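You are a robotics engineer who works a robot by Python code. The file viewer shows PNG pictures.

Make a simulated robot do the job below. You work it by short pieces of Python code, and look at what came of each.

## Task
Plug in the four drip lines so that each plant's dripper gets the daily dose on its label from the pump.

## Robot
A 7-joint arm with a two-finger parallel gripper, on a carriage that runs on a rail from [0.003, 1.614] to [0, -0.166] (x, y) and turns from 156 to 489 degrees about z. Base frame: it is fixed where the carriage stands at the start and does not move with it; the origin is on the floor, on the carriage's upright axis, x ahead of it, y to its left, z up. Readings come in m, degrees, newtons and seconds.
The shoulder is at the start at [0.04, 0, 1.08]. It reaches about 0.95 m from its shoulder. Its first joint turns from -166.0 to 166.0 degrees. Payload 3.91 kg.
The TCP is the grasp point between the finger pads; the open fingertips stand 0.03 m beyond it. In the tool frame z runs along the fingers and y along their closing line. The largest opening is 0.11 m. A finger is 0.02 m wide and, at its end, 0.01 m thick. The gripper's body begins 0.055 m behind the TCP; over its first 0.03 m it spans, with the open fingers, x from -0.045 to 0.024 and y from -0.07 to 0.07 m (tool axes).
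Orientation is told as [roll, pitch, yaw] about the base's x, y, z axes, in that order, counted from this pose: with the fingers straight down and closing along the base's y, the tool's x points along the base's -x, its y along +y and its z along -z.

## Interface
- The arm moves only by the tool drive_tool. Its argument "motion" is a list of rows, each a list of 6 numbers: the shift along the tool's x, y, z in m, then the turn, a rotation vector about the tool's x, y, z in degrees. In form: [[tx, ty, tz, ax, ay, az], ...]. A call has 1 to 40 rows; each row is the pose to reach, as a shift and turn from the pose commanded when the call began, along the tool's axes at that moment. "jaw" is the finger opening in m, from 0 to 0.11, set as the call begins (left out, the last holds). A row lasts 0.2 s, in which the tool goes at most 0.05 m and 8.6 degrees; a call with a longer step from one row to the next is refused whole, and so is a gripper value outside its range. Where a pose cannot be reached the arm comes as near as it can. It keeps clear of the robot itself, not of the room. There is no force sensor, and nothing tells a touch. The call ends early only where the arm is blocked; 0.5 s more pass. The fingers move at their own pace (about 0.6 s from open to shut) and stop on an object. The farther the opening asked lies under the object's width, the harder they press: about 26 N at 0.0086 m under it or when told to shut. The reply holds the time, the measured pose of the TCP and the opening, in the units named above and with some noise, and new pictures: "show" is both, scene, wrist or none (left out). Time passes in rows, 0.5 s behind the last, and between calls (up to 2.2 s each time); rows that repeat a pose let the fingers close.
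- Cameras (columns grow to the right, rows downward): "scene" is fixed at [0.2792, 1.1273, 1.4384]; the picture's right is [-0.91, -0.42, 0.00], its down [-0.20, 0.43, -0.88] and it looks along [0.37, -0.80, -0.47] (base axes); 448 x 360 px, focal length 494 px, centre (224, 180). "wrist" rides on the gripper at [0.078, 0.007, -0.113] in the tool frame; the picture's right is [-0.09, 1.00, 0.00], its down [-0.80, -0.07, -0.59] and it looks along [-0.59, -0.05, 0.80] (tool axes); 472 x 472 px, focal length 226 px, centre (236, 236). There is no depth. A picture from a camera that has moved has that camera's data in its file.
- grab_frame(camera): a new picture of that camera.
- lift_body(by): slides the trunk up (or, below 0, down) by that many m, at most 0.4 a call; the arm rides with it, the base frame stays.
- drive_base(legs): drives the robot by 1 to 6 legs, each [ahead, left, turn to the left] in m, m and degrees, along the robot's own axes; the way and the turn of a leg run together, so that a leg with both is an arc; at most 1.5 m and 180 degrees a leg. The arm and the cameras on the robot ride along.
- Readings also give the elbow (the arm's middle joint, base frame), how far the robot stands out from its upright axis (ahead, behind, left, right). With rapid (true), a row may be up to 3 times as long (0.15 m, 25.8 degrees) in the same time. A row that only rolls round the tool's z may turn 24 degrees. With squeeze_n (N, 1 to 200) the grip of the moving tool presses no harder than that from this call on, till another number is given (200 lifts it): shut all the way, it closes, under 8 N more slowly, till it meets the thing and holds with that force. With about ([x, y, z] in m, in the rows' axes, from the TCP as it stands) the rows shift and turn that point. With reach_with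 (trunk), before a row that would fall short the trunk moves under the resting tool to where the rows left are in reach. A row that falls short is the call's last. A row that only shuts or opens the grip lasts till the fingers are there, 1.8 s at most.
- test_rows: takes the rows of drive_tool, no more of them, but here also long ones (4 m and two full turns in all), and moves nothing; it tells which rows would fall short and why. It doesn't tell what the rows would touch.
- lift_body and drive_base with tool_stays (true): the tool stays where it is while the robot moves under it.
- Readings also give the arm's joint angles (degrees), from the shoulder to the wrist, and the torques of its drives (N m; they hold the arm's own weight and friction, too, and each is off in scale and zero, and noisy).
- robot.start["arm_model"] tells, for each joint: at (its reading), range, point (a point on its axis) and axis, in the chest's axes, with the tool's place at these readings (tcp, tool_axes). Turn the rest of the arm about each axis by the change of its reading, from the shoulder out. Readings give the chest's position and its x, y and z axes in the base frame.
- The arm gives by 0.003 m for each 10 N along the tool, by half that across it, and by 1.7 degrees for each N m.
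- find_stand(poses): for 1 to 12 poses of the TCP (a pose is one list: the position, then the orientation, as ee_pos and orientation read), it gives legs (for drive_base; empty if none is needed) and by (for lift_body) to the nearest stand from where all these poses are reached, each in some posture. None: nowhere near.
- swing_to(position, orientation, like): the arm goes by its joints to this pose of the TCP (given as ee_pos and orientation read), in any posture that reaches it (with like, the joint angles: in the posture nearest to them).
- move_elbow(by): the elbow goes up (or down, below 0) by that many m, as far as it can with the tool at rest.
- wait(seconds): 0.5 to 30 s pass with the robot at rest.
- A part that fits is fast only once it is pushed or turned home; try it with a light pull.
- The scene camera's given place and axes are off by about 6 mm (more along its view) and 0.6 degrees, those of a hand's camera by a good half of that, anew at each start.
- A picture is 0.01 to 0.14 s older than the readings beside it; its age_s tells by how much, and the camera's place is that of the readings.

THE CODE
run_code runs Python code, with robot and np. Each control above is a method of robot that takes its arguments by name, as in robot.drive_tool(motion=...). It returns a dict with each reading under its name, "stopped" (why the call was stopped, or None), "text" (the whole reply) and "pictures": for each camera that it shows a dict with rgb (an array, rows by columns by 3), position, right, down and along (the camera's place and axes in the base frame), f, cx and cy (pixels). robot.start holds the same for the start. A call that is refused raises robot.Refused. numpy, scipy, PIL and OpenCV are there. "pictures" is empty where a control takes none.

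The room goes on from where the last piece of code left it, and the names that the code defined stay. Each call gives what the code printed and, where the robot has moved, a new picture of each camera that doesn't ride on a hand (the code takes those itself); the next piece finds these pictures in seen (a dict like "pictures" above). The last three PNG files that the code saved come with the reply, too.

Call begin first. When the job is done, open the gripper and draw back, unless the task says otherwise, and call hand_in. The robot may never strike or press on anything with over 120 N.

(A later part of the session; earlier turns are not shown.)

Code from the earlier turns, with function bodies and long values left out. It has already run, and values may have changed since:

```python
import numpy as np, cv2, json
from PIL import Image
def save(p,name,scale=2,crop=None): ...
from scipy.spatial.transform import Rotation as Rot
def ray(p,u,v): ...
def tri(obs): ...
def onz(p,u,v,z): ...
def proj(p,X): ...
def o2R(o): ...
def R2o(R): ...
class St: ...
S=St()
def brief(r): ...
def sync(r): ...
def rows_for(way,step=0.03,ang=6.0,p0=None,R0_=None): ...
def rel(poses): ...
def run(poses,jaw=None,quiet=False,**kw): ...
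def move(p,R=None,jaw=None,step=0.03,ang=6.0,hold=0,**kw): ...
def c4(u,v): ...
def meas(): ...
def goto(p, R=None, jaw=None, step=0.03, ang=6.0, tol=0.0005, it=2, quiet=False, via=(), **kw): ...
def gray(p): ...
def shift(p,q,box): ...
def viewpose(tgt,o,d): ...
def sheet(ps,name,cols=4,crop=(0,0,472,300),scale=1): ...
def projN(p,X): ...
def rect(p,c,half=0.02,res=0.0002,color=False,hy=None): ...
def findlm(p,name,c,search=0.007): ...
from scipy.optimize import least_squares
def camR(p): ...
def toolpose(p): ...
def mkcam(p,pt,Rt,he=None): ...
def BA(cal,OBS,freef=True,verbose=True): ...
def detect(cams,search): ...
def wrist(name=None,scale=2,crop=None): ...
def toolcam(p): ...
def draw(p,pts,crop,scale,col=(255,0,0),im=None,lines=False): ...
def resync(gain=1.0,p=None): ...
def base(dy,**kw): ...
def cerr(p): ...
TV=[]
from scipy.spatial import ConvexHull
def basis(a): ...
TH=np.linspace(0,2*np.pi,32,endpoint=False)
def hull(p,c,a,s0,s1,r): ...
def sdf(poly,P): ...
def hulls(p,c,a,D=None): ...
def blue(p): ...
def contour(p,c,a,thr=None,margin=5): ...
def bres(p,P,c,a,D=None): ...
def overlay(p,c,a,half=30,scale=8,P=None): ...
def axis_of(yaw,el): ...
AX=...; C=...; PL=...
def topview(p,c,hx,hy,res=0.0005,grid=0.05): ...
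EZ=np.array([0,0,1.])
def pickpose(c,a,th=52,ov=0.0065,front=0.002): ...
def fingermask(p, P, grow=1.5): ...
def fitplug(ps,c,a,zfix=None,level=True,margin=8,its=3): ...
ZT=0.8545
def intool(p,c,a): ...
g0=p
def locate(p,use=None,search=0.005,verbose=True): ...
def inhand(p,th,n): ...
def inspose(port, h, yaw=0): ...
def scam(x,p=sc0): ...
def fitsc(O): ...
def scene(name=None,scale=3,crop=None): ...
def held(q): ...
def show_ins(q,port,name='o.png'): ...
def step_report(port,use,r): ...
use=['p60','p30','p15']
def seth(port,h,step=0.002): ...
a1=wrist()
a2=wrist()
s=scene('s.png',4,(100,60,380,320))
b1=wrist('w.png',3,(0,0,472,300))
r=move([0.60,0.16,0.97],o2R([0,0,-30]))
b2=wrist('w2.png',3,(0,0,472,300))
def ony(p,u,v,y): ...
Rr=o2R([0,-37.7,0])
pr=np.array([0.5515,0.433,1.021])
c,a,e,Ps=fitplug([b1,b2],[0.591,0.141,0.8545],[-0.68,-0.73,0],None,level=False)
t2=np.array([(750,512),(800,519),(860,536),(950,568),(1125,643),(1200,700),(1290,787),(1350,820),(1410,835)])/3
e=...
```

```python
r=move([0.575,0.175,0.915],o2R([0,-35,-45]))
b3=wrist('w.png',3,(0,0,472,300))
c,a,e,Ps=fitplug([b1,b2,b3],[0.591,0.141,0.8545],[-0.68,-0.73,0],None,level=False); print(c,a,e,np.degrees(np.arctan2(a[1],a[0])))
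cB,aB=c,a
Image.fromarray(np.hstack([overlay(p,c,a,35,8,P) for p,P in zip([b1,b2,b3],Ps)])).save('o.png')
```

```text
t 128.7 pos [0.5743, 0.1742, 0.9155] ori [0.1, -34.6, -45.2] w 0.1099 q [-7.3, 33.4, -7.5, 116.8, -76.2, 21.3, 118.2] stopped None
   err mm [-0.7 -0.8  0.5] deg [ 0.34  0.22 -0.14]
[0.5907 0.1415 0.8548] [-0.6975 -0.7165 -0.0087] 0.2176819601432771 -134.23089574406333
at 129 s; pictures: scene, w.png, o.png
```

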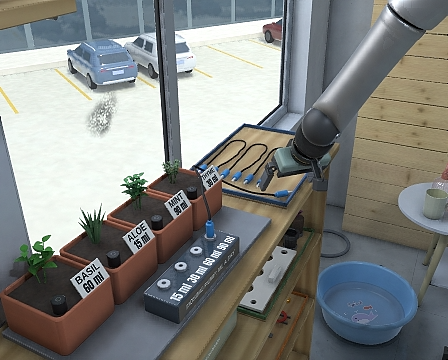

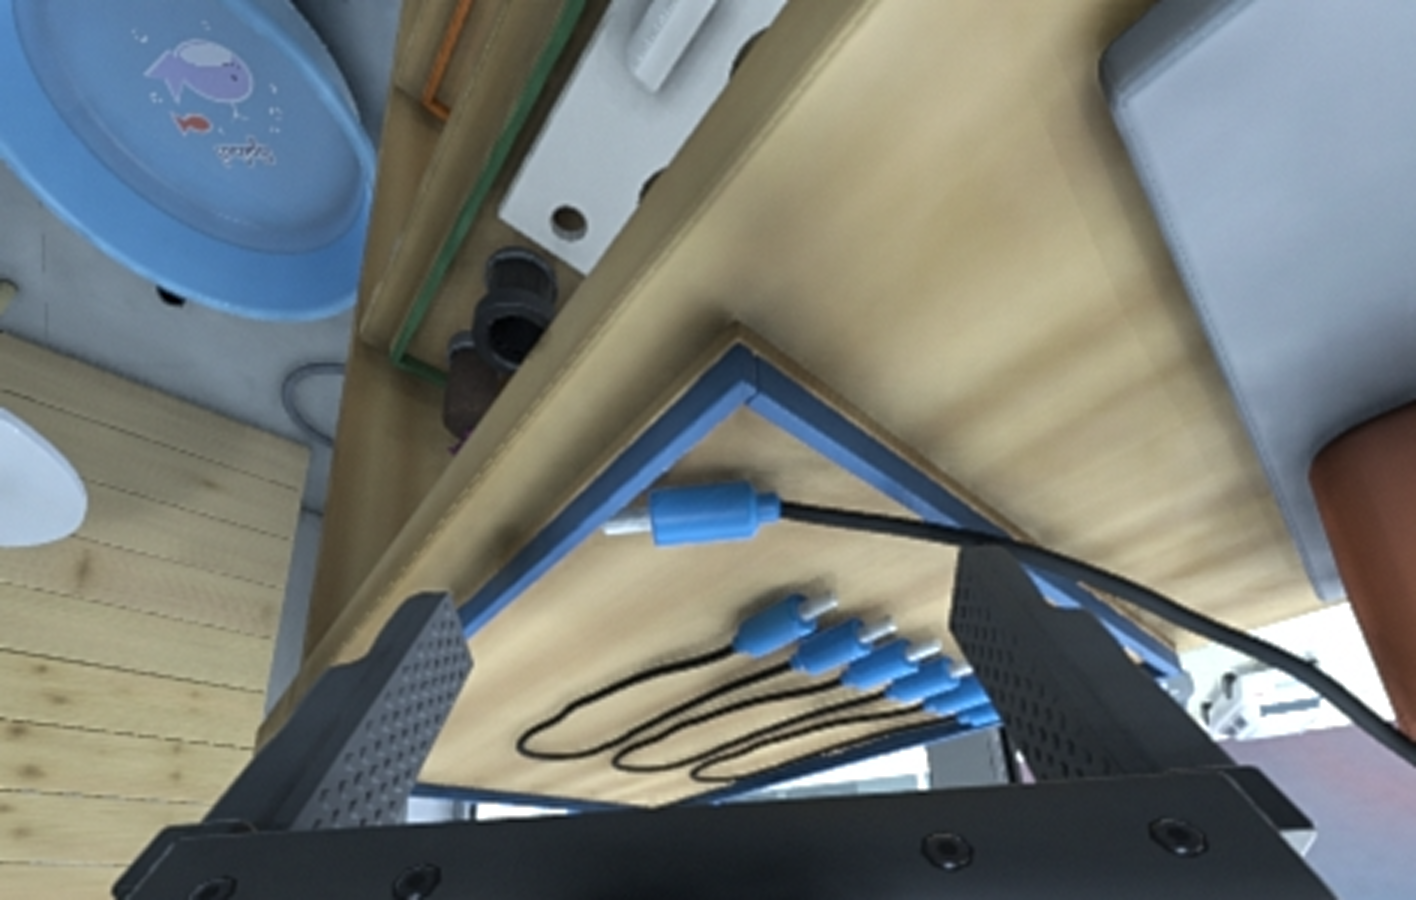

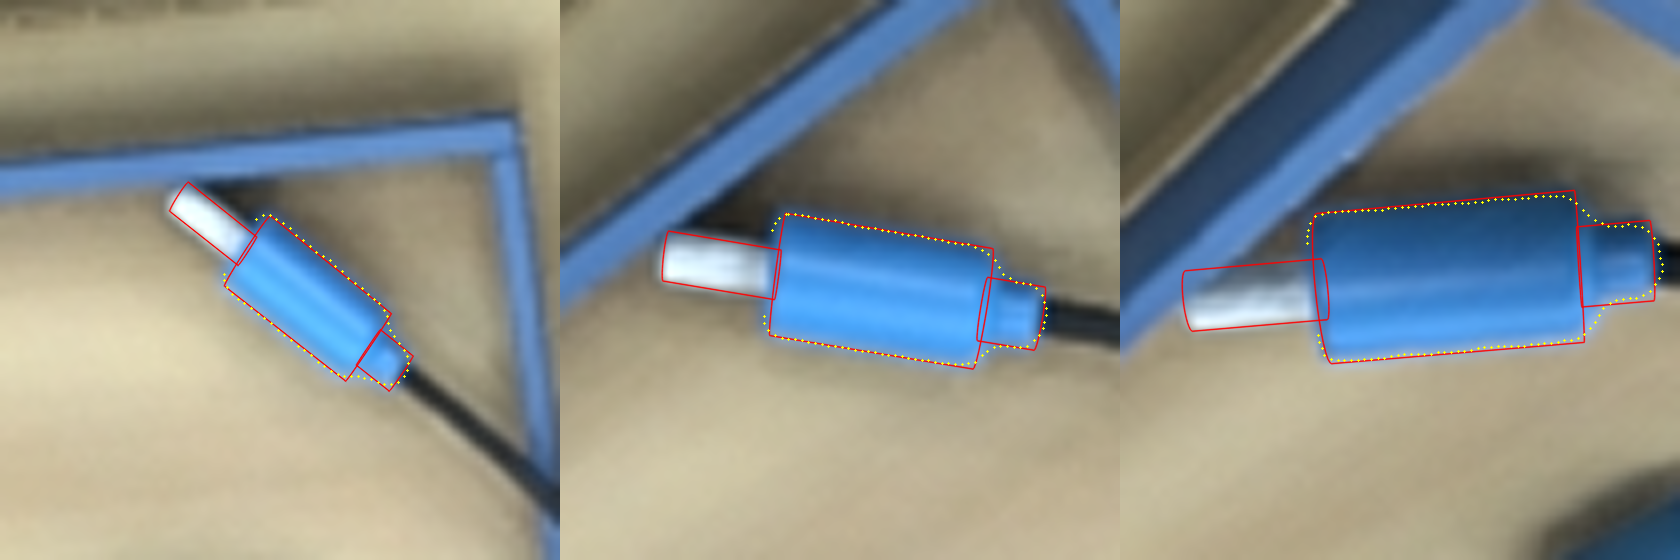

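```python
def hullp(p,c,a,prof):
    e,g=basis(a); ring=np.outer(np.cos(TH),e)+np.outer(np.sin(TH),g)
    uv=projN(p,np.vstack([c+a*s+ring*r for s,r in prof])); return uv[ConvexHull(uv).vertices]
PL.update(cf=0.0008,cr=0.002,cr2=0.002,cn=0.0008,L=0.028,l2=0.006)
def hulls(p,c,a,D=None):
    D=D or PL; r,L=D['r'],D['L']
    return (hullp(p,c,a,[(0,r-D['cf']),(-D['cf'],r),(-L+D['cr'],r),(-L,r-D['cr2'])]),
            hullp(p,c,a,[(-L+0.002,D['r2']),(-L-D['l2']+D['cn'],D['r2']),(-L-D['l2'],D['r2']-D['cn'])]),
            hullp(p,c,a,[(0,D['rp']),(D['lp']-0.001,D['rp']),(D['lp'],D['rp']-0.001)]))
keys=['r','L','r2','l2','cf','cr','cr2','cn']
VV=TV+[g0,b2,b3]
items=[(i,v) for i in (0,1,2) for v in {0:[0,1,3,4],1:[0,1,2,3,4,5,6],2:[0,1,2,3,5]}[i]]+[(3,7),(3,8)]
C[3]=cB;AX[3]=aB*[1,1,0]
CP={(i,v):contour(VV[v],C[i],AX[i],margin=5) for i,v in items}
def un(x):
    D=dict(PL,**dict(zip(keys,x[:8]))); return D,{i:np.r_[x[9+3*i:11+3*i],x[8]] for i in range(4)},{i:axis_of(x[11+3*i],0) for i in range(4)},x[21:].reshape(-1,3)
def f(x):
    D,C_,A_,V=un(x)
    return np.concatenate([bres(VV[v],P,C_[i]+V[v],A_[i],D) for (i,v),P in CP.items() if len(P)]+[V.ravel()/0.0006])
x0=np.concatenate([[PL[k] for k in keys],[0.8545]]+[np.r_[C[i][:2],np.arctan2(AX[i][1],AX[i][0])] for i in range(4)]+[np.zeros(3*len(VV))])
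so=least_squares(f,x0,loss='soft_l1',f_scale=0.4,x_scale='jac',max_nfev=25)
PL,C,AX,V=un(so.x); print({k:round(float(v)*1000,2) for k,v in PL.items()},np.median(np.abs(so.fun))); print(C,AX); print(V*1000)
Image.fromarray(np.hstack([overlay(VV[v],C[i]+V[v],AX[i],40,7,CP[(i,v)]) for i,v in [(1,6),(1,5),(3,8)]])).save('fit.png')
cB,aB=C[3],AX[3]
tp,tR=pickpose(cB,aB,40,front=0.003); print(tp,R2o(tR))
print(robot.test_rows(motion=rel([(np.array([0.57,0.16,1.0]),o2R([0,0,0])),(tp+[0,0,0.06],tR),(tp,tR)]))['text'])
```

```text
{'r': 7.42, 'L': 28.31, 'r2': 3.91, 'l2': 6.16, 'rp': 3.0, 'lp': 14.0, 'cf': 1.05, 'cr': 2.82, 'cr2': 2.53, 'cn': 1.89} 0.12102048953419124
{0: array([0.5999, 0.1273, 0.8546]), 1: array([0.6335, 0.1274, 0.8546]), 2: array([0.6661, 0.1274, 0.8546]), 3: array([0.5904, 0.1409, 0.8546])} {0: array([-0.0039,  1.    ,  0.    ]), 1: array([-0.0017,  1.    ,  0.    ]), 2: array([-0.002,  1.   ,  0.   ]), 3: array([-0.7034, -0.7108,  0.    ])}
[[-0.5487 -0.1167  0.0967]
 [ 0.2399  0.1302 -0.4586]
 [-0.1105 -0.394   0.0342]
 [-0.4481  0.0332  0.5021]
 [-0.0462  0.2359 -0.0242]
 [ 0.2965  0.8343  0.4527]
 [ 0.5666 -1.3494 -1.3095]
 [-0.1889  0.1277 -0.038 ]
 [ 0.1889 -0.1276 -0.0424]]
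[0.6114 0.1622 0.8775] [ 0.     40.     45.3015]
every row is in reach
at 129 s; pictures: scene, fit.png
```

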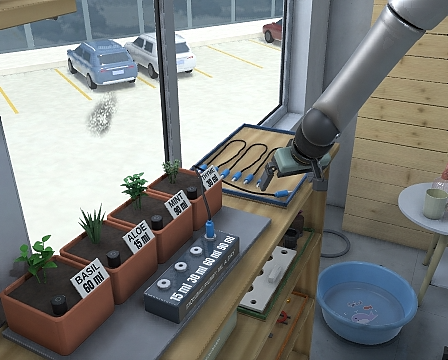

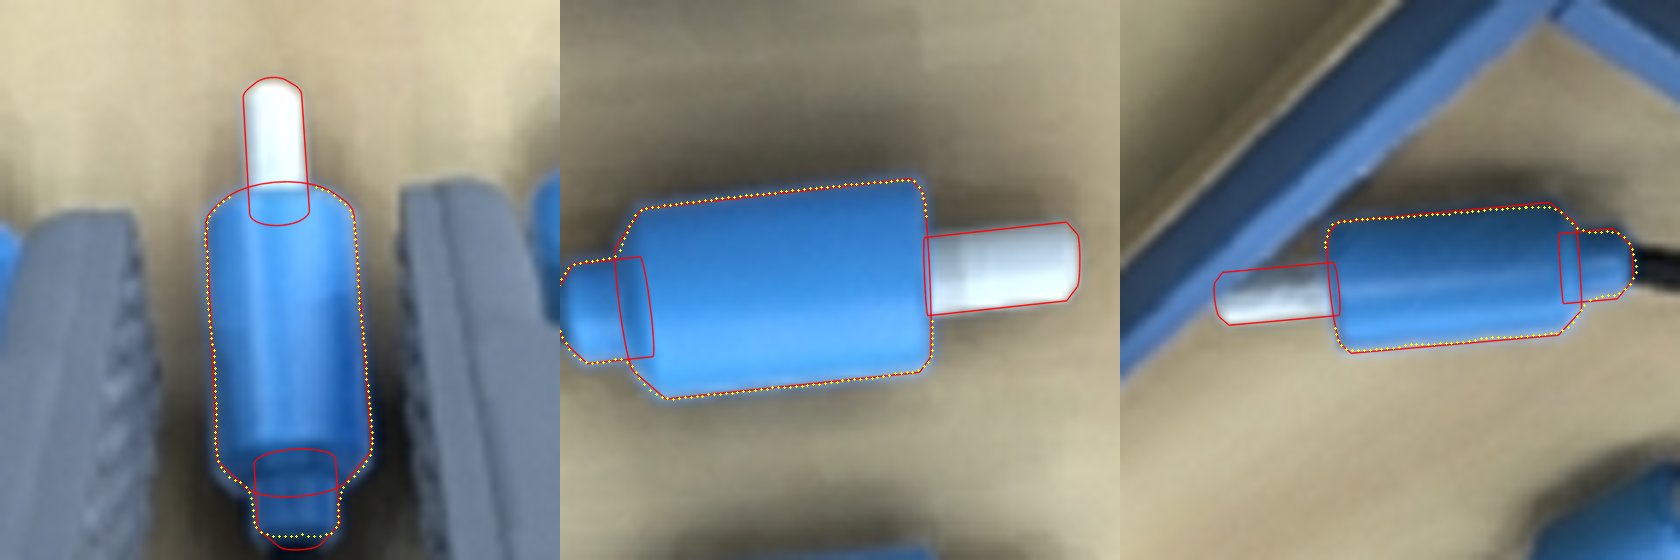

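```python
r=move([0.57,0.16,0.99],o2R([0,0,0]),jaw=0.022,quiet=True)
r=move(tp+[-0.01,-0.01,0.08],tR,quiet=True)
r=move(tp+[0,0,0.03],tR,step=0.012,hold=1)
p=wrist(); print(cerr(p))
c,a,e,Ps=fitplug([p],cB,aB,ZT); print(c,a,e,'rel',c-p['pt'],'want',cB-tp)
c_,a_,e,_=fitplug([p],cB,aB,None); print('free z',c_,a_,e)
Image.fromarray(overlay(p,c,a,70,6,Ps[0])).save('o.png'); s=scene('s.png',5,(140,60,340,260))
```

```text
t 135.4 pos [0.6104, 0.161, 0.9079] ori [0.3, 40.2, 45.4] w 0.0219 q [15.6, 63.6, 31.6, 65.3, -49.8, 96.3, -23.3] stopped None
   err mm [-1.  -1.2  0.4] deg [ 0.02  0.3  -0.09]
(array([-0.4, -1.4,  0.3]), array([ 0.08,  0.21, -0.08]))
[0.591  0.1412 0.8545] [-0.7028 -0.7114 -0.    ] 0.2623215497354605 rel [-0.02   -0.0196 -0.0533] want [-0.0211 -0.0213 -0.0229]
free z [0.5912 0.1416 0.8586] [-0.7029 -0.7113  0.    ] 0.06812943470032196
at 135 s; pictures: scene, o.png, s.png
```

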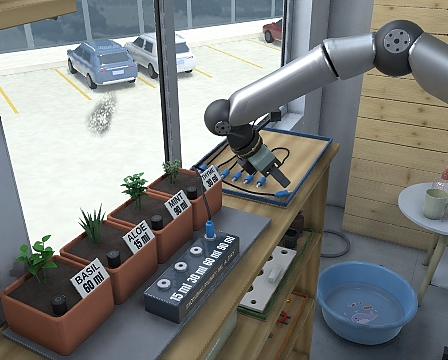

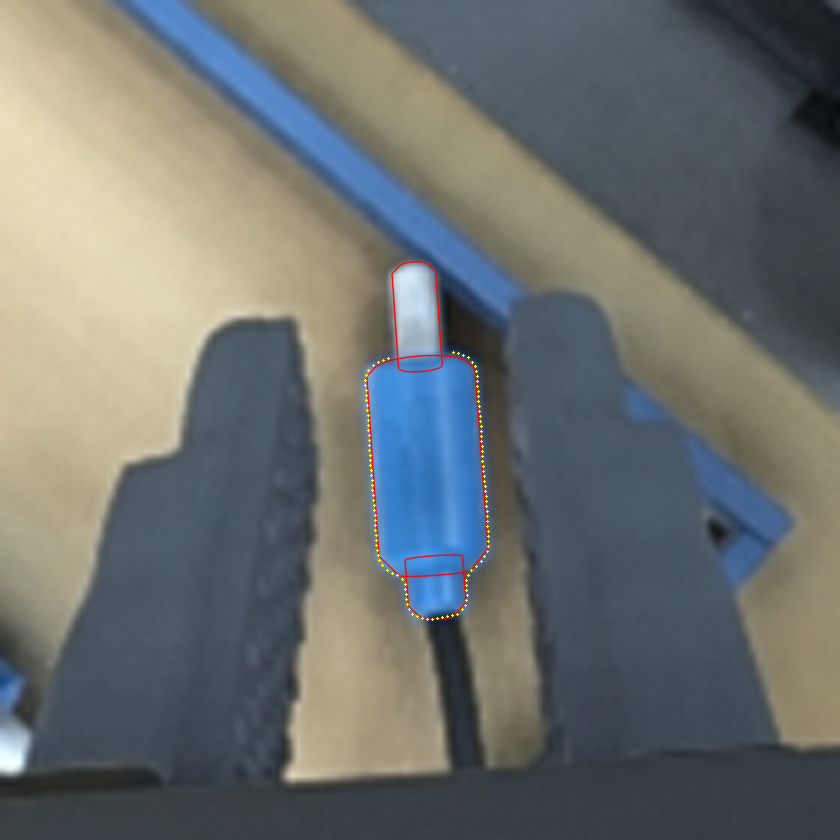

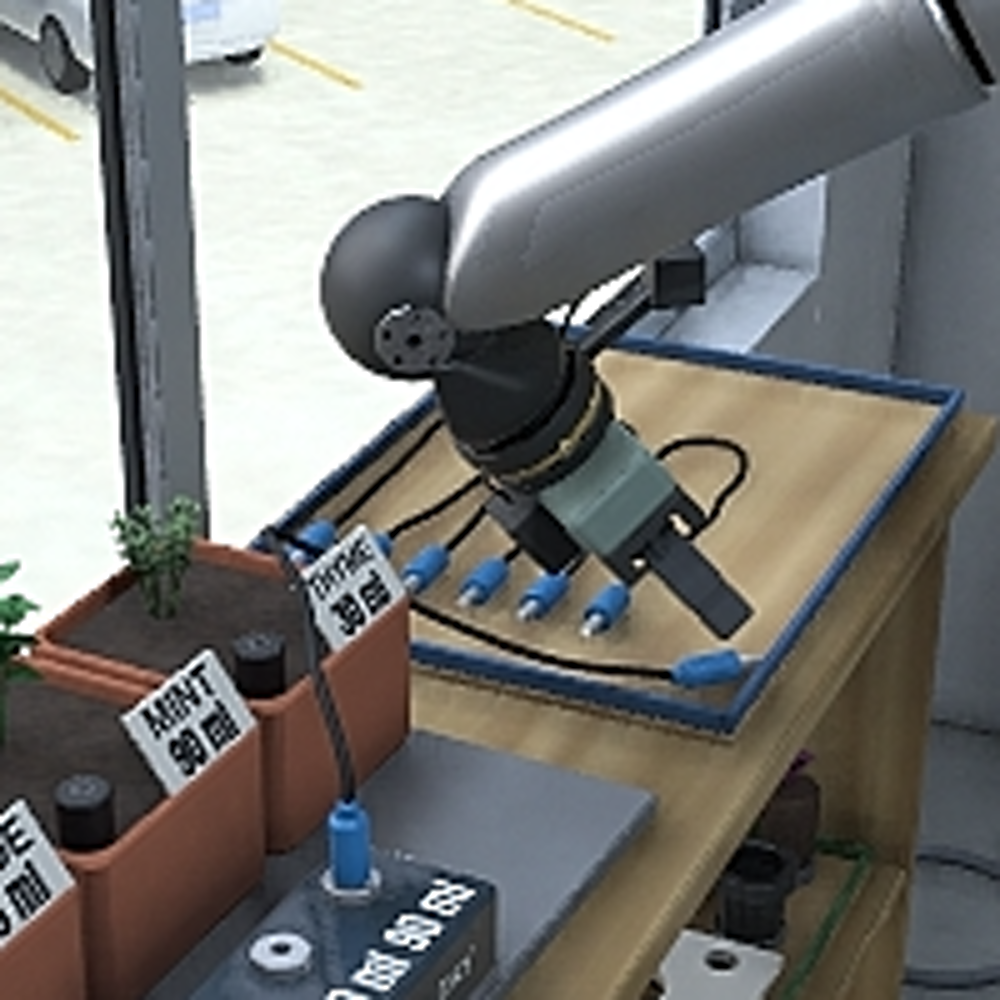

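```python
def fitbias(p,c,a):
    P=contour(p,c,a,margin=5); P=P[fingermask(p,P)]
    f=lambda x: bres(p,P,x[:3],axis_of(x[3],np.arcsin(a[2])))-x[4]
    so=least_squares(f,np.r_[c,np.arctan2(a[1],a[0]),0],loss='soft_l1',f_scale=0.3,x_scale=[.001,.001,.001,.05,.3]); return so.x[:3],so.x[4],np.median(np.abs(so.fun))
print(fitbias(p,c,a))
tp2=tp+[0.001,0.0015,0.0]
r=move(tp2+[0,0,0.01],tR,step=0.01,hold=1,quiet=True); g_=wrist(); print(cerr(g_),r['joint torques'])
r=move(tp2,tR,step=0.005,hold=1); print(r['joint torques'])
g0=p=wrist(); print(cerr(p))
c,a,e,Ps=fitplug([p],cB,aB,ZT); print(c,a,e,intool(p,c,a),'want',tR.T@(cB-tp)); print(fitbias(p,c,a))
Image.fromarray(overlay(p,c,a,70,6,Ps[0])).save('o.png'); s=scene('s.png',5,(140,60,340,260))
```

```text
(array([0.591 , 0.1413, 0.856 ]), np.float64(0.1868268342387822), np.float64(0.062085297439996856))
(array([0.4, 0.9, 0.4]), array([0.19, 0.34, 0.02])) [-0.11, -25.39, 4.03, -6.3, -0.5, 0.69, 0.07]
t 137.2 pos [0.6127, 0.1649, 0.8783] ori [0.4, 40.1, 45.6] w 0.0219 q [15.3, 66.5, 31.8, 64.3, -51.0, 95.0, -22.1] stopped None
   err mm [0.3 1.2 0.8] deg [0.14 0.29 0.04]
[0.42, -25.42, 4.04, -5.87, -0.48, 0.71, 0.07]
(array([-0.3,  0.9, -0.3]), array([0.15, 0.28, 0.02]))
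[0.5903 0.1419 0.8545] [-0.7101 -0.7041  0.    ] 0.4692662671410135 (array([ 0.0095, -0.0005,  0.0376]), array([0.7649, 0.0098, 0.644 ])) want [ 0.0082 -0.      0.0368]
(array([0.5907, 0.1425, 0.8574]), np.float64(-0.7661774705627759), np.float64(0.4010260037014163))
at 137 s; pictures: scene, o.png, s.png
```

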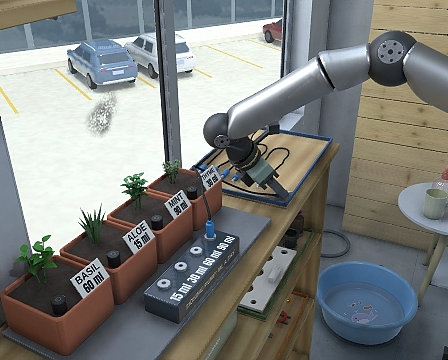

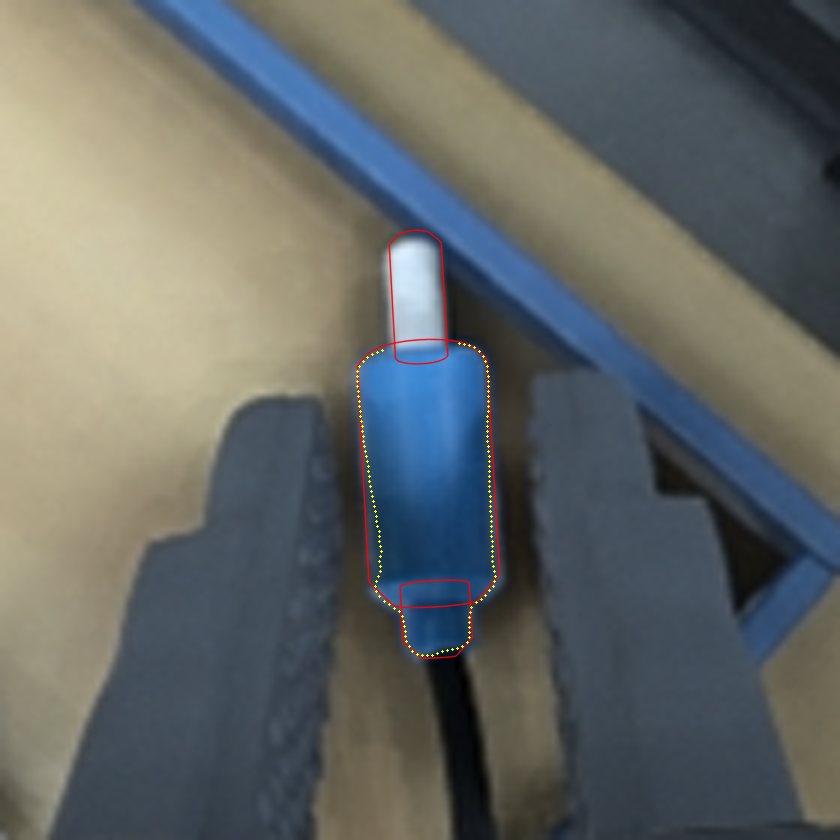

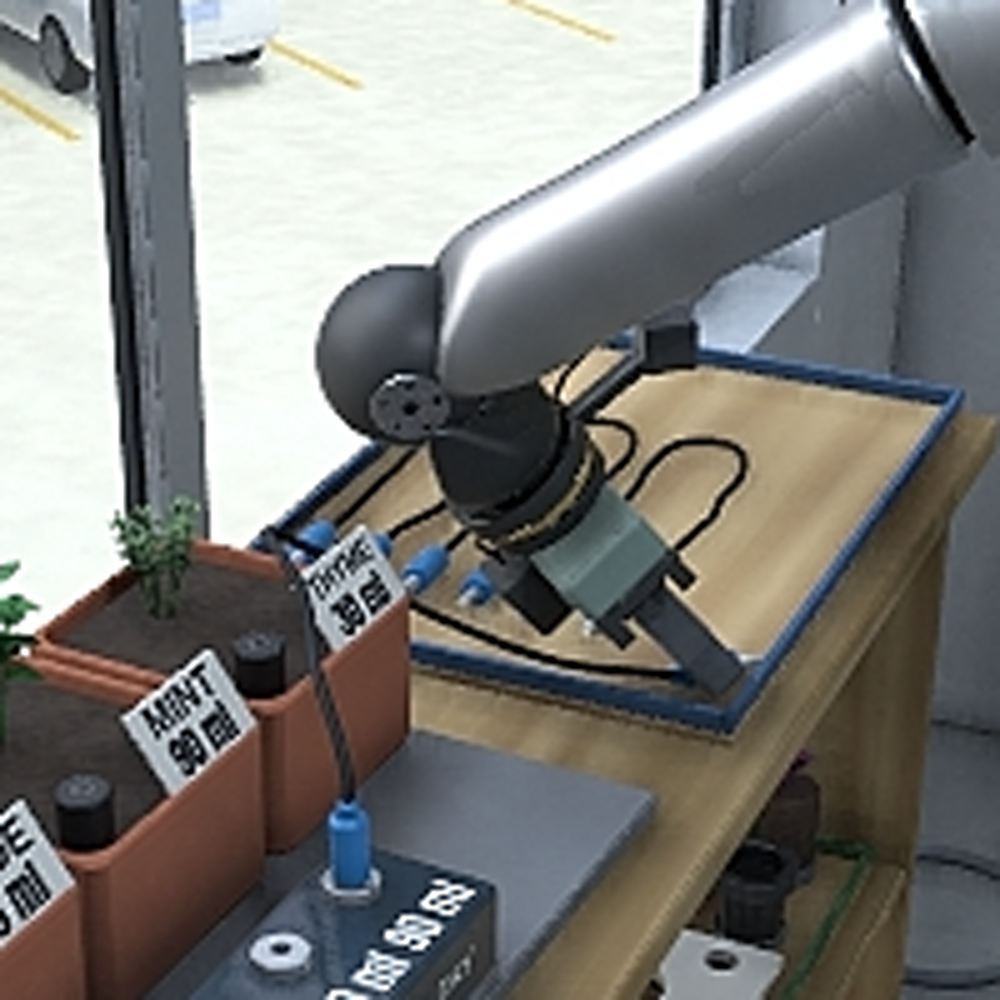

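```python
r=move(S.p+aB*0.001,quiet=True)
g0=wrist()
r=run([(S.p,S.R)]*3,jaw=0.0); g1=wrist()
r=move(S.p+[0.003,0.003,0.03],step=0.01,hold=1,quiet=True); g2=wrist()
r=move([0.62,0.17,0.99],step=0.015,quiet=True); s1=scene()
r=move([0.62,0.20,1.05],o2R([0,-50,45]),step=0.015,hold=2); s2=scene(); g3=wrist()
th=40; c_,at,nt=inhand(g2,th,0)
H={'a':at,'c':at*0.0307+nt*0.0229+[0,0.0003,0]}
Image.fromarray(np.hstack([overlay(toolcam(g),H['c'],H['a'],40,6) for g in (g0,g1,g2,g3)])).save('o.png')
sheet([s1,s2],'s.png',2,(100,20,380,300),3.3)
```

```text
t 138.6 pos [0.6114, 0.1633, 0.8793] ori [0.4, 40.1, 45.5] w 0.0135 q [15.4, 66.4, 31.7, 64.5, -51.0, 94.8, -22.2] stopped None
   err mm [-0.3  0.3  1.8] deg [ 0.14  0.29 -0.06]
t 145.4 pos [0.6215, 0.1999, 1.0499] ori [0.1, -49.8, 45.1] w 0.0135 q [69.4, 55.2, 76.1, 106.0, -23.8, 25.3, -43.8] stopped None
   err mm [ 1.5 -0.1 -0.1] deg [-0.1   0.19  0.18]
at 145 s; pictures: scene, o.png, s.png
```

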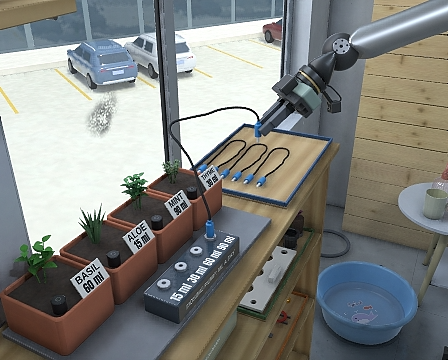

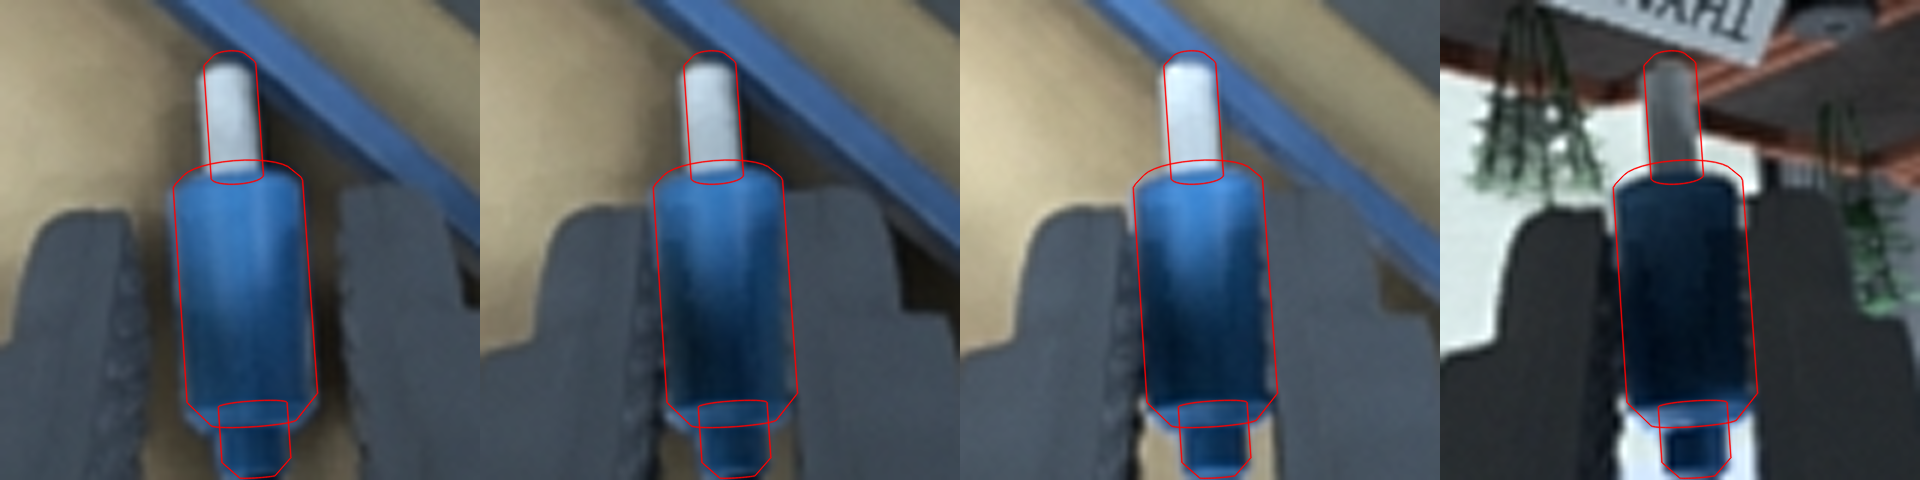

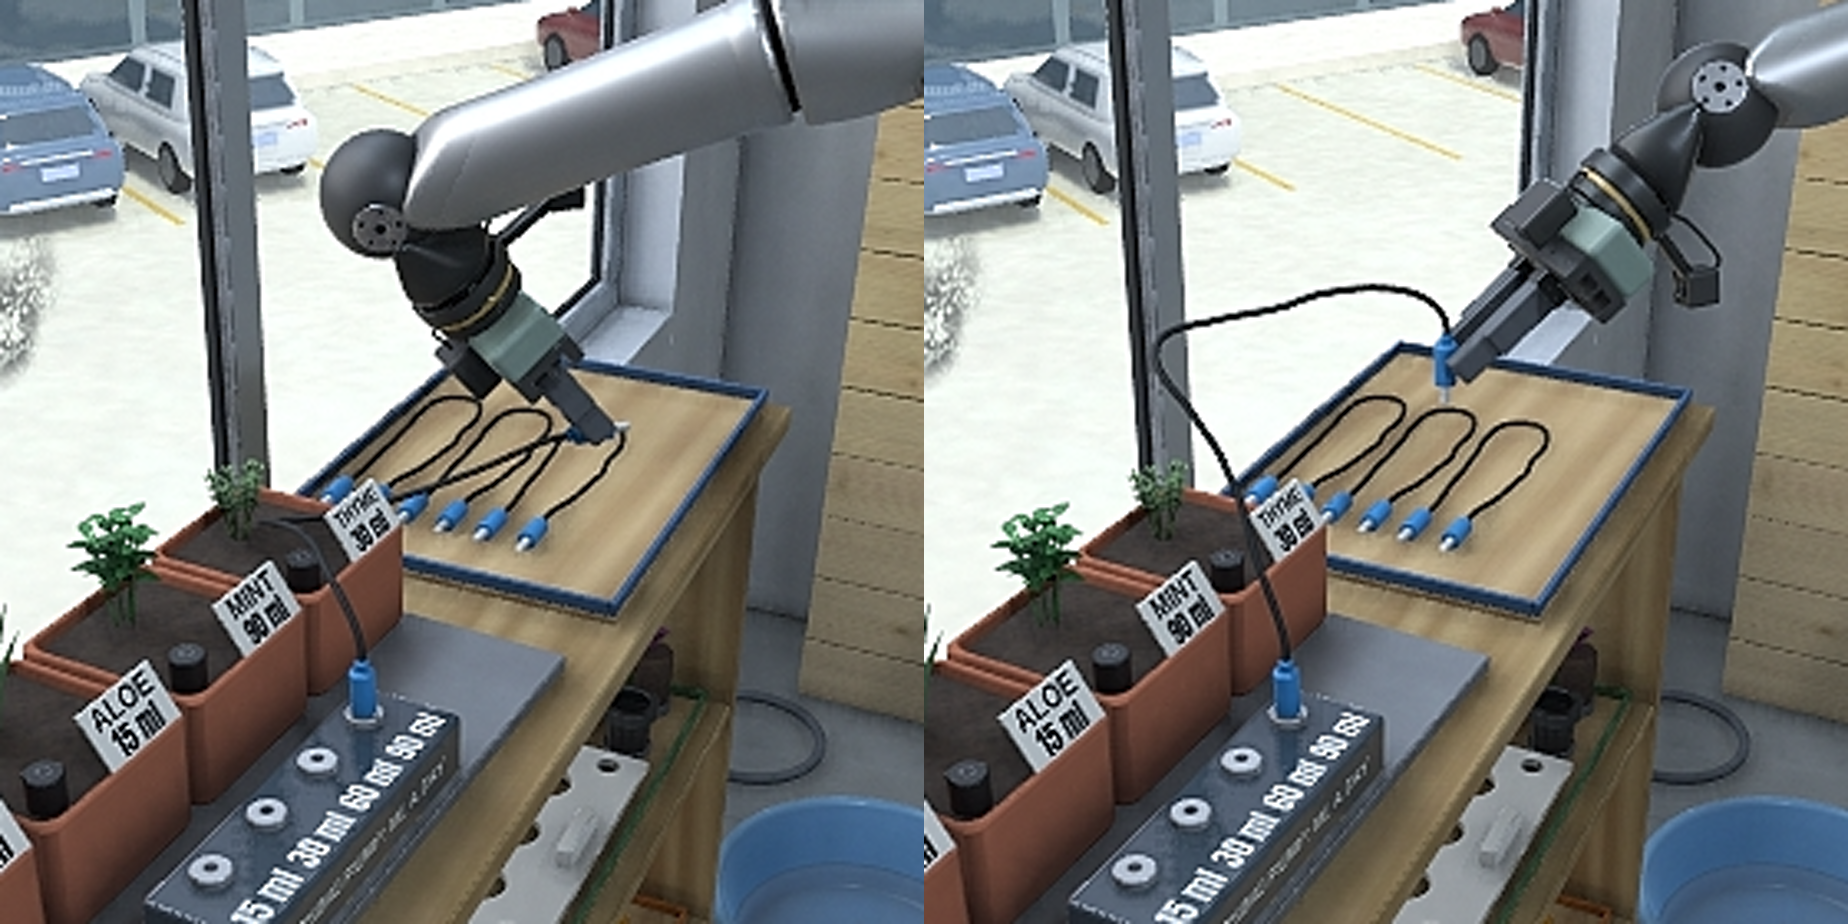

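```python
H['c']=at*0.0297+nt*0.0229+[0,0.0001,0]
def plugpose(P,yaw):
    a=H['a']/np.linalg.norm(H['a']); t=np.degrees(np.arctan2(a[2],a[0])); R=o2R([0,t-90,yaw])
    v=np.cross(R@a,-EZ); R=Rot.from_rotvec(v).as_matrix()@R
    return np.array(P,float)-R@H['c'],R
Ss=[];Ws=[]
for P,yw in [([0.68,0.30,1.06],40),([0.71,0.37,1.08],30),([0.73,0.43,1.09],20)]:
    r=move(*plugpose(P,yw),step=0.012,hold=2); Ss.append(scene()); Ws.append(wrist())
sheet(Ss,'s.png',3,(60,0,320,300),2.5); sheet(Ws,'w.png',3,(0,0,472,300),1.35)
```

```text
t 149.3 pos [0.6651, 0.2855, 1.0896] ori [0.5, -49.7, 39.5] w 0.0135 q [54.1, 45.0, 68.7, 101.3, -20.5, 19.6, -30.5] stopped None
   err mm [ 2.6  0.3 -0.1] deg [ 0.06  0.44 -0.12]
t 151.2 pos [0.6927, 0.3569, 1.1092] ori [0.2, -50.0, 29.9] w 0.0135 q [33.3, 33.9, 50.5, 98.2, -17.9, 12.3, -12.9] stopped None
   err mm [ 2.5 -1.6 -0.5] deg [0.11 0.06 0.05]
t 153.1 pos [0.71, 0.4219, 1.1192] ori [0.3, -50.0, 19.9] w 0.0135 q [2.4, 28.4, 20.7, 93.4, -18.9, 10.4, 9.1] stopped None
   err mm [ 1.5 -0.2 -0.5] deg [0.18 0.07 0.13]
at 153 s; pictures: scene, s.png, w.png
```

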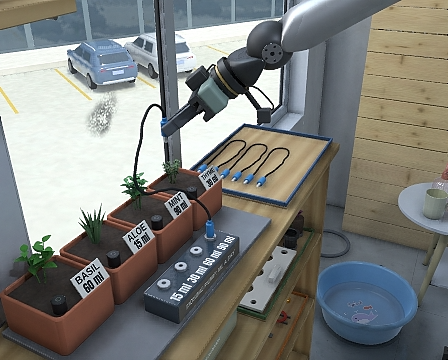

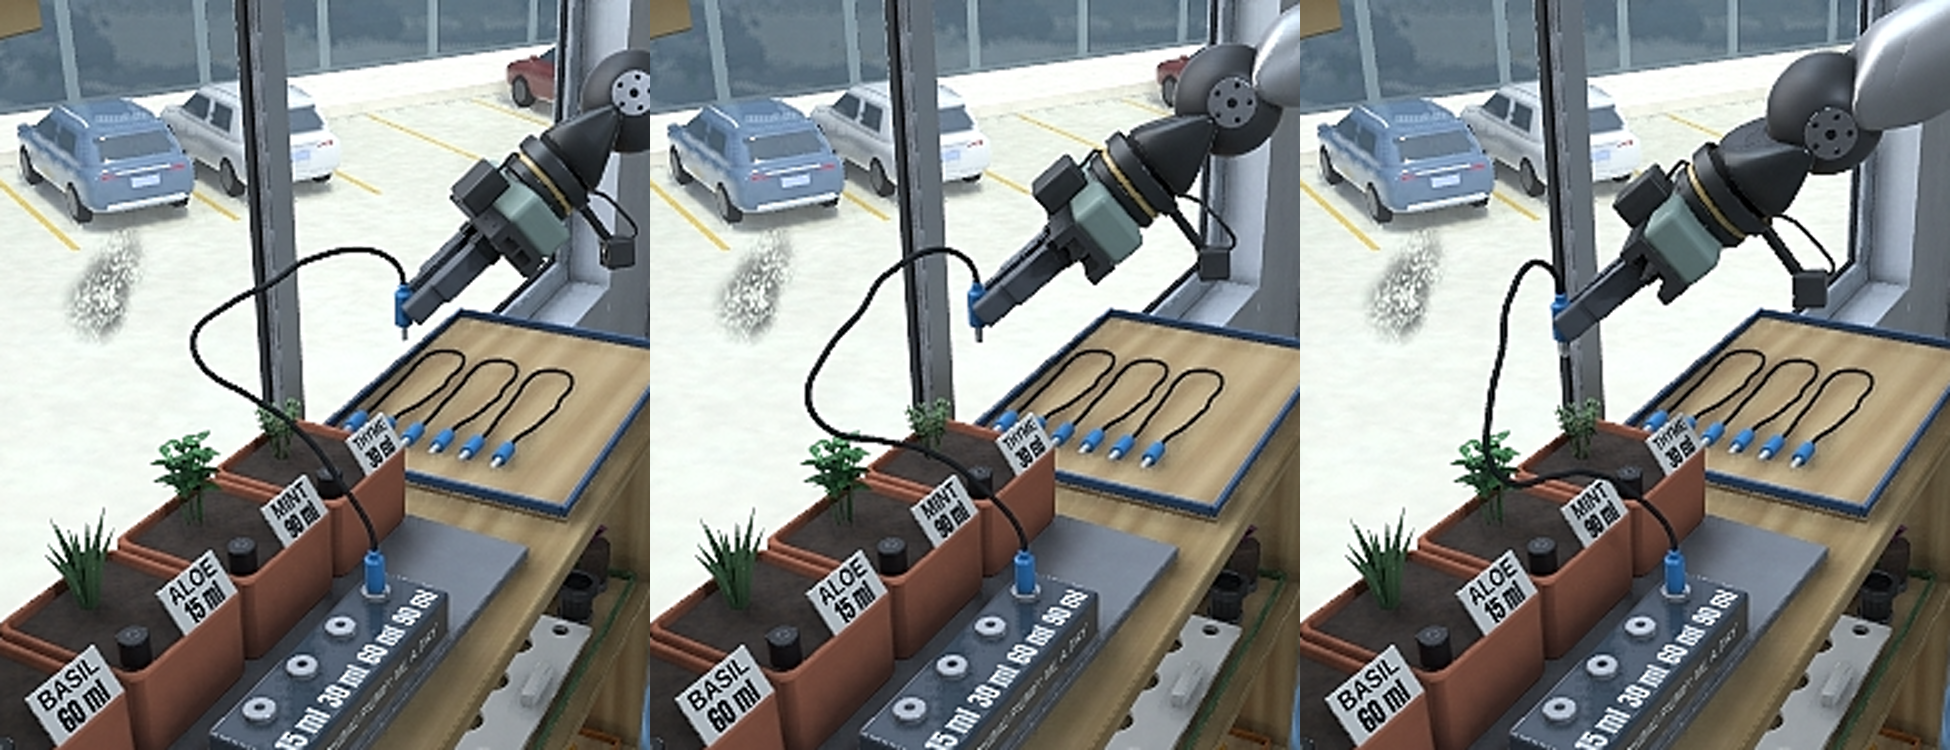

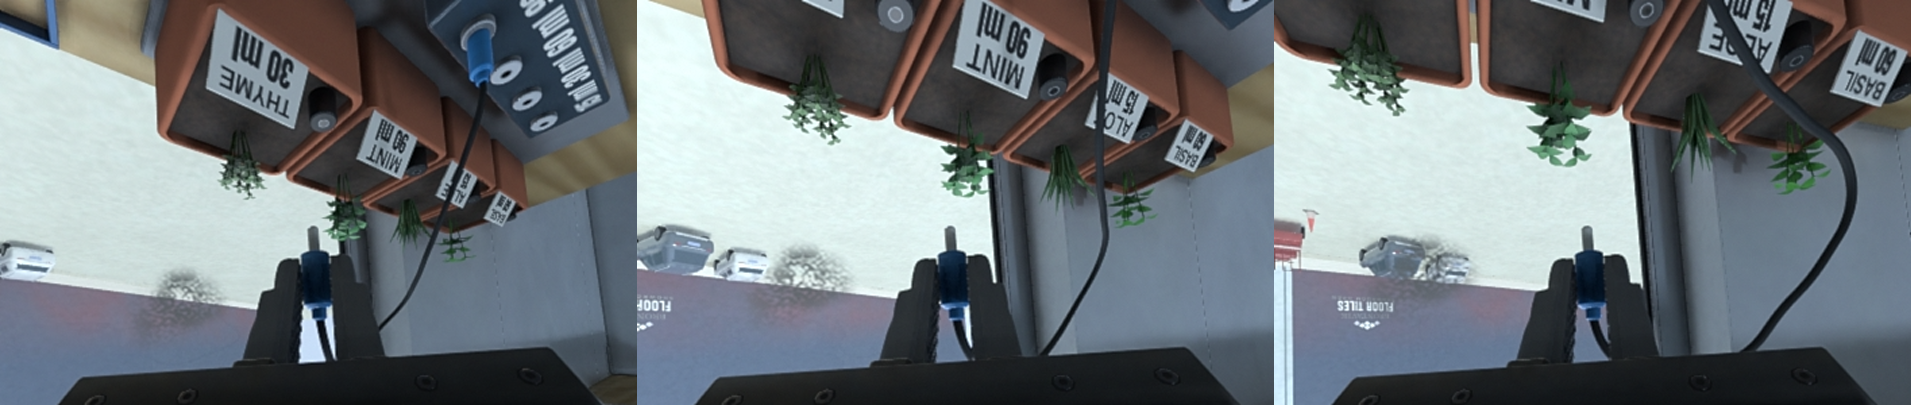

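```python
Ss=[];Ws=[]
for P,yw in [([0.734,0.478,1.07],5),([0.734,0.478,1.02],-10)]:
    r=move(*plugpose(P,yw),step=0.01,hold=3); Ss.append(scene()); Ws.append(wrist())
sheet(Ss,'s.png',2,(40,20,320,330),3.2); sheet(Ws,'w.png',2,(0,0,472,300),2)
```

```text
t 155.1 pos [0.715, 0.4757, 1.1002] ori [-0.3, -49.7, 5.3] w 0.0135 q [-35.2, 32.7, -18.2, 88.9, -22.6, 13.0, 39.2] stopped None
   err mm [ 3.8 -0.2  0.5] deg [-0.22  0.28  0.07]
t 157.0 pos [0.7117, 0.4816, 1.0514] ori [0.0, -49.7, -9.9] w 0.0135 q [-50.8, 43.4, -37.2, 86.6, -20.3, 17.1, 58.9] stopped None
   err mm [ 0.3 -0.3  1.7] deg [0.05 0.3  0.1 ]
at 157 s; pictures: scene, s.png, w.png
```

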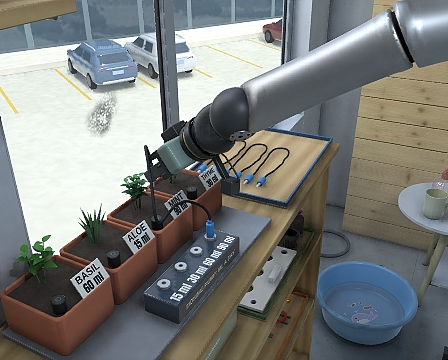

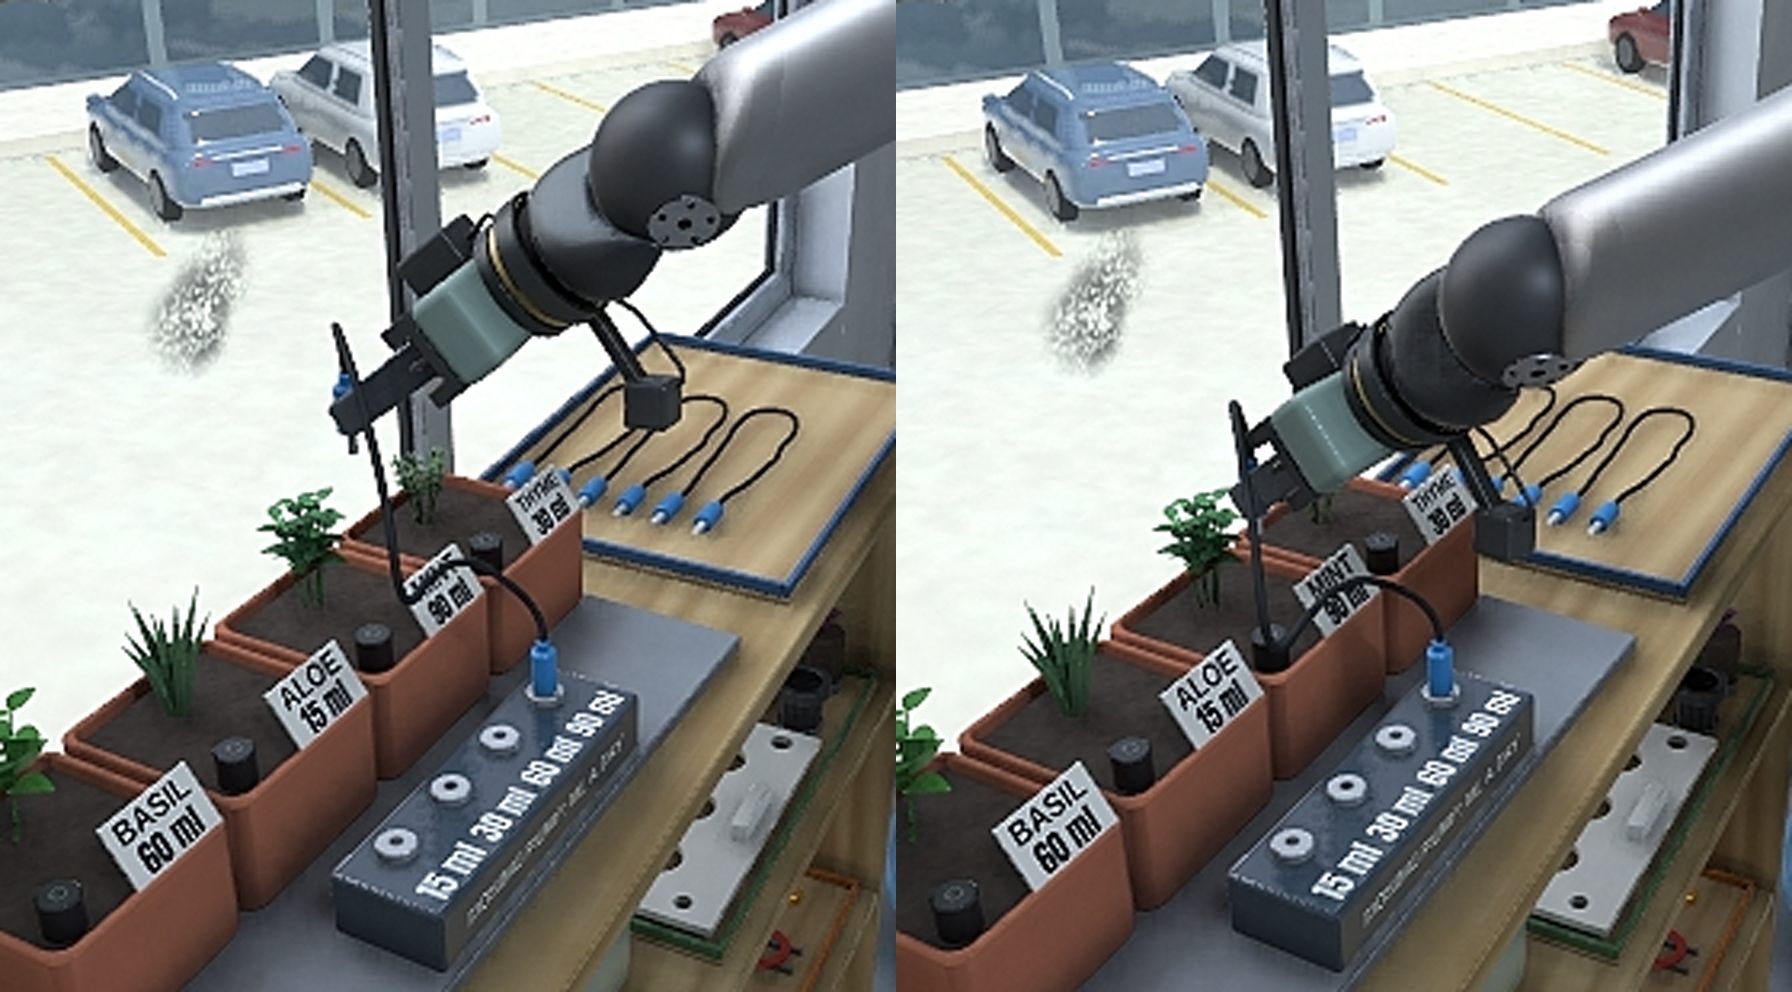

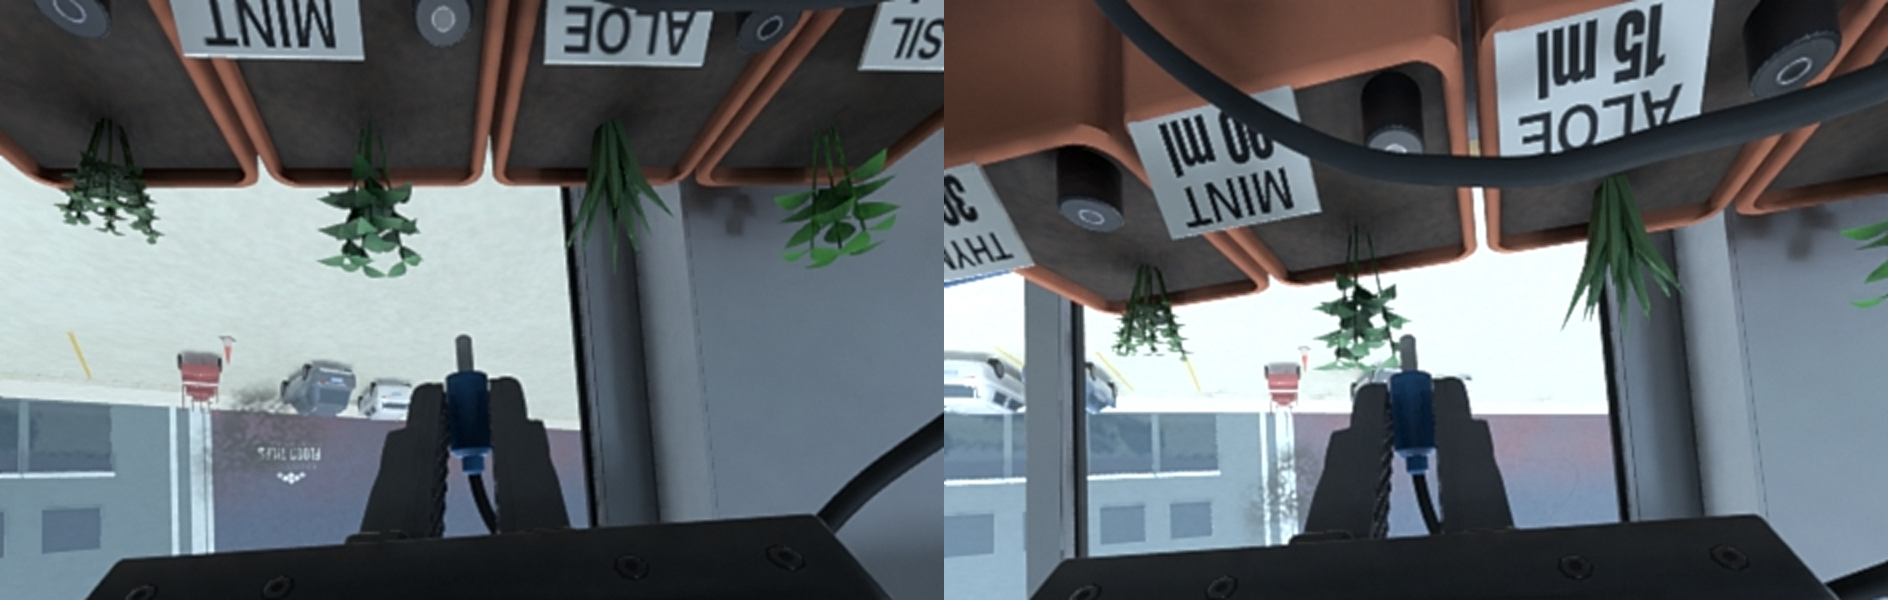

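```python
q=locate(Ws[0]); print(cerr(q))
q=locate(Ws[1],use=['thyme','aloe']); print(cerr(q))
S.p=q['pt'].copy(); S.R=q['Rt'].copy()
r=move(*inspose('mint',0.045,-10),step=0.008,hold=2)
p=wrist('w.png',3,(0,0,472,300)); q=locate(p); print(cerr(q)); show_ins(q,'mint'); s=scene('s.png',5,(90,110,290,290))
```

```text
loc [('mint', 0.79, [0.09, -0.15]), ('aloe', 0.8, [-0.11, 0.1])] shift [ 0.2 -0.1 -0.9] [ 0.02 -0.   -0.06]
(array([1.8, 0.3, 1.1]), array([-0.07,  0.29,  0.1 ]))
loc [('thyme', 0.9, [0.01, -0.02]), ('aloe', 0.82, [-0.03, -0.01])] shift [ 0.1 -0.4 -0.4] [-0.   -0.   -0.01]
(array([1.3, 0.4, 0.6]), array([0.1 , 0.31, 0.07]))
t 158.5 pos [0.7118, 0.4807, 1.0159] ori [0.0, -49.7, -9.9] w 0.0135 q [-51.7, 46.8, -38.7, 88.0, -19.8, 13.4, 61.1] stopped None
   err mm [ 0.  -1.5  0.6] deg [0.05 0.3  0.1 ]
loc [('thyme', 0.85, [0.07, -0.01]), ('mint', 0.76, [-0.13, -0.05]), ('aloe', 0.92, [0.01, 0.08])] shift [ 0.8 -1.3  0.3] [ 0.02 -0.01 -0.  ]
(array([ 0.8, -0.7,  0.8]), array([0.05, 0.3 , 0.02]))
front face - port mm [ 0.6 -0.7 45.7] axis [-0.0053  0.0009 -1.    ]
at 159 s; pictures: scene, w.png, o.png, s.png
```

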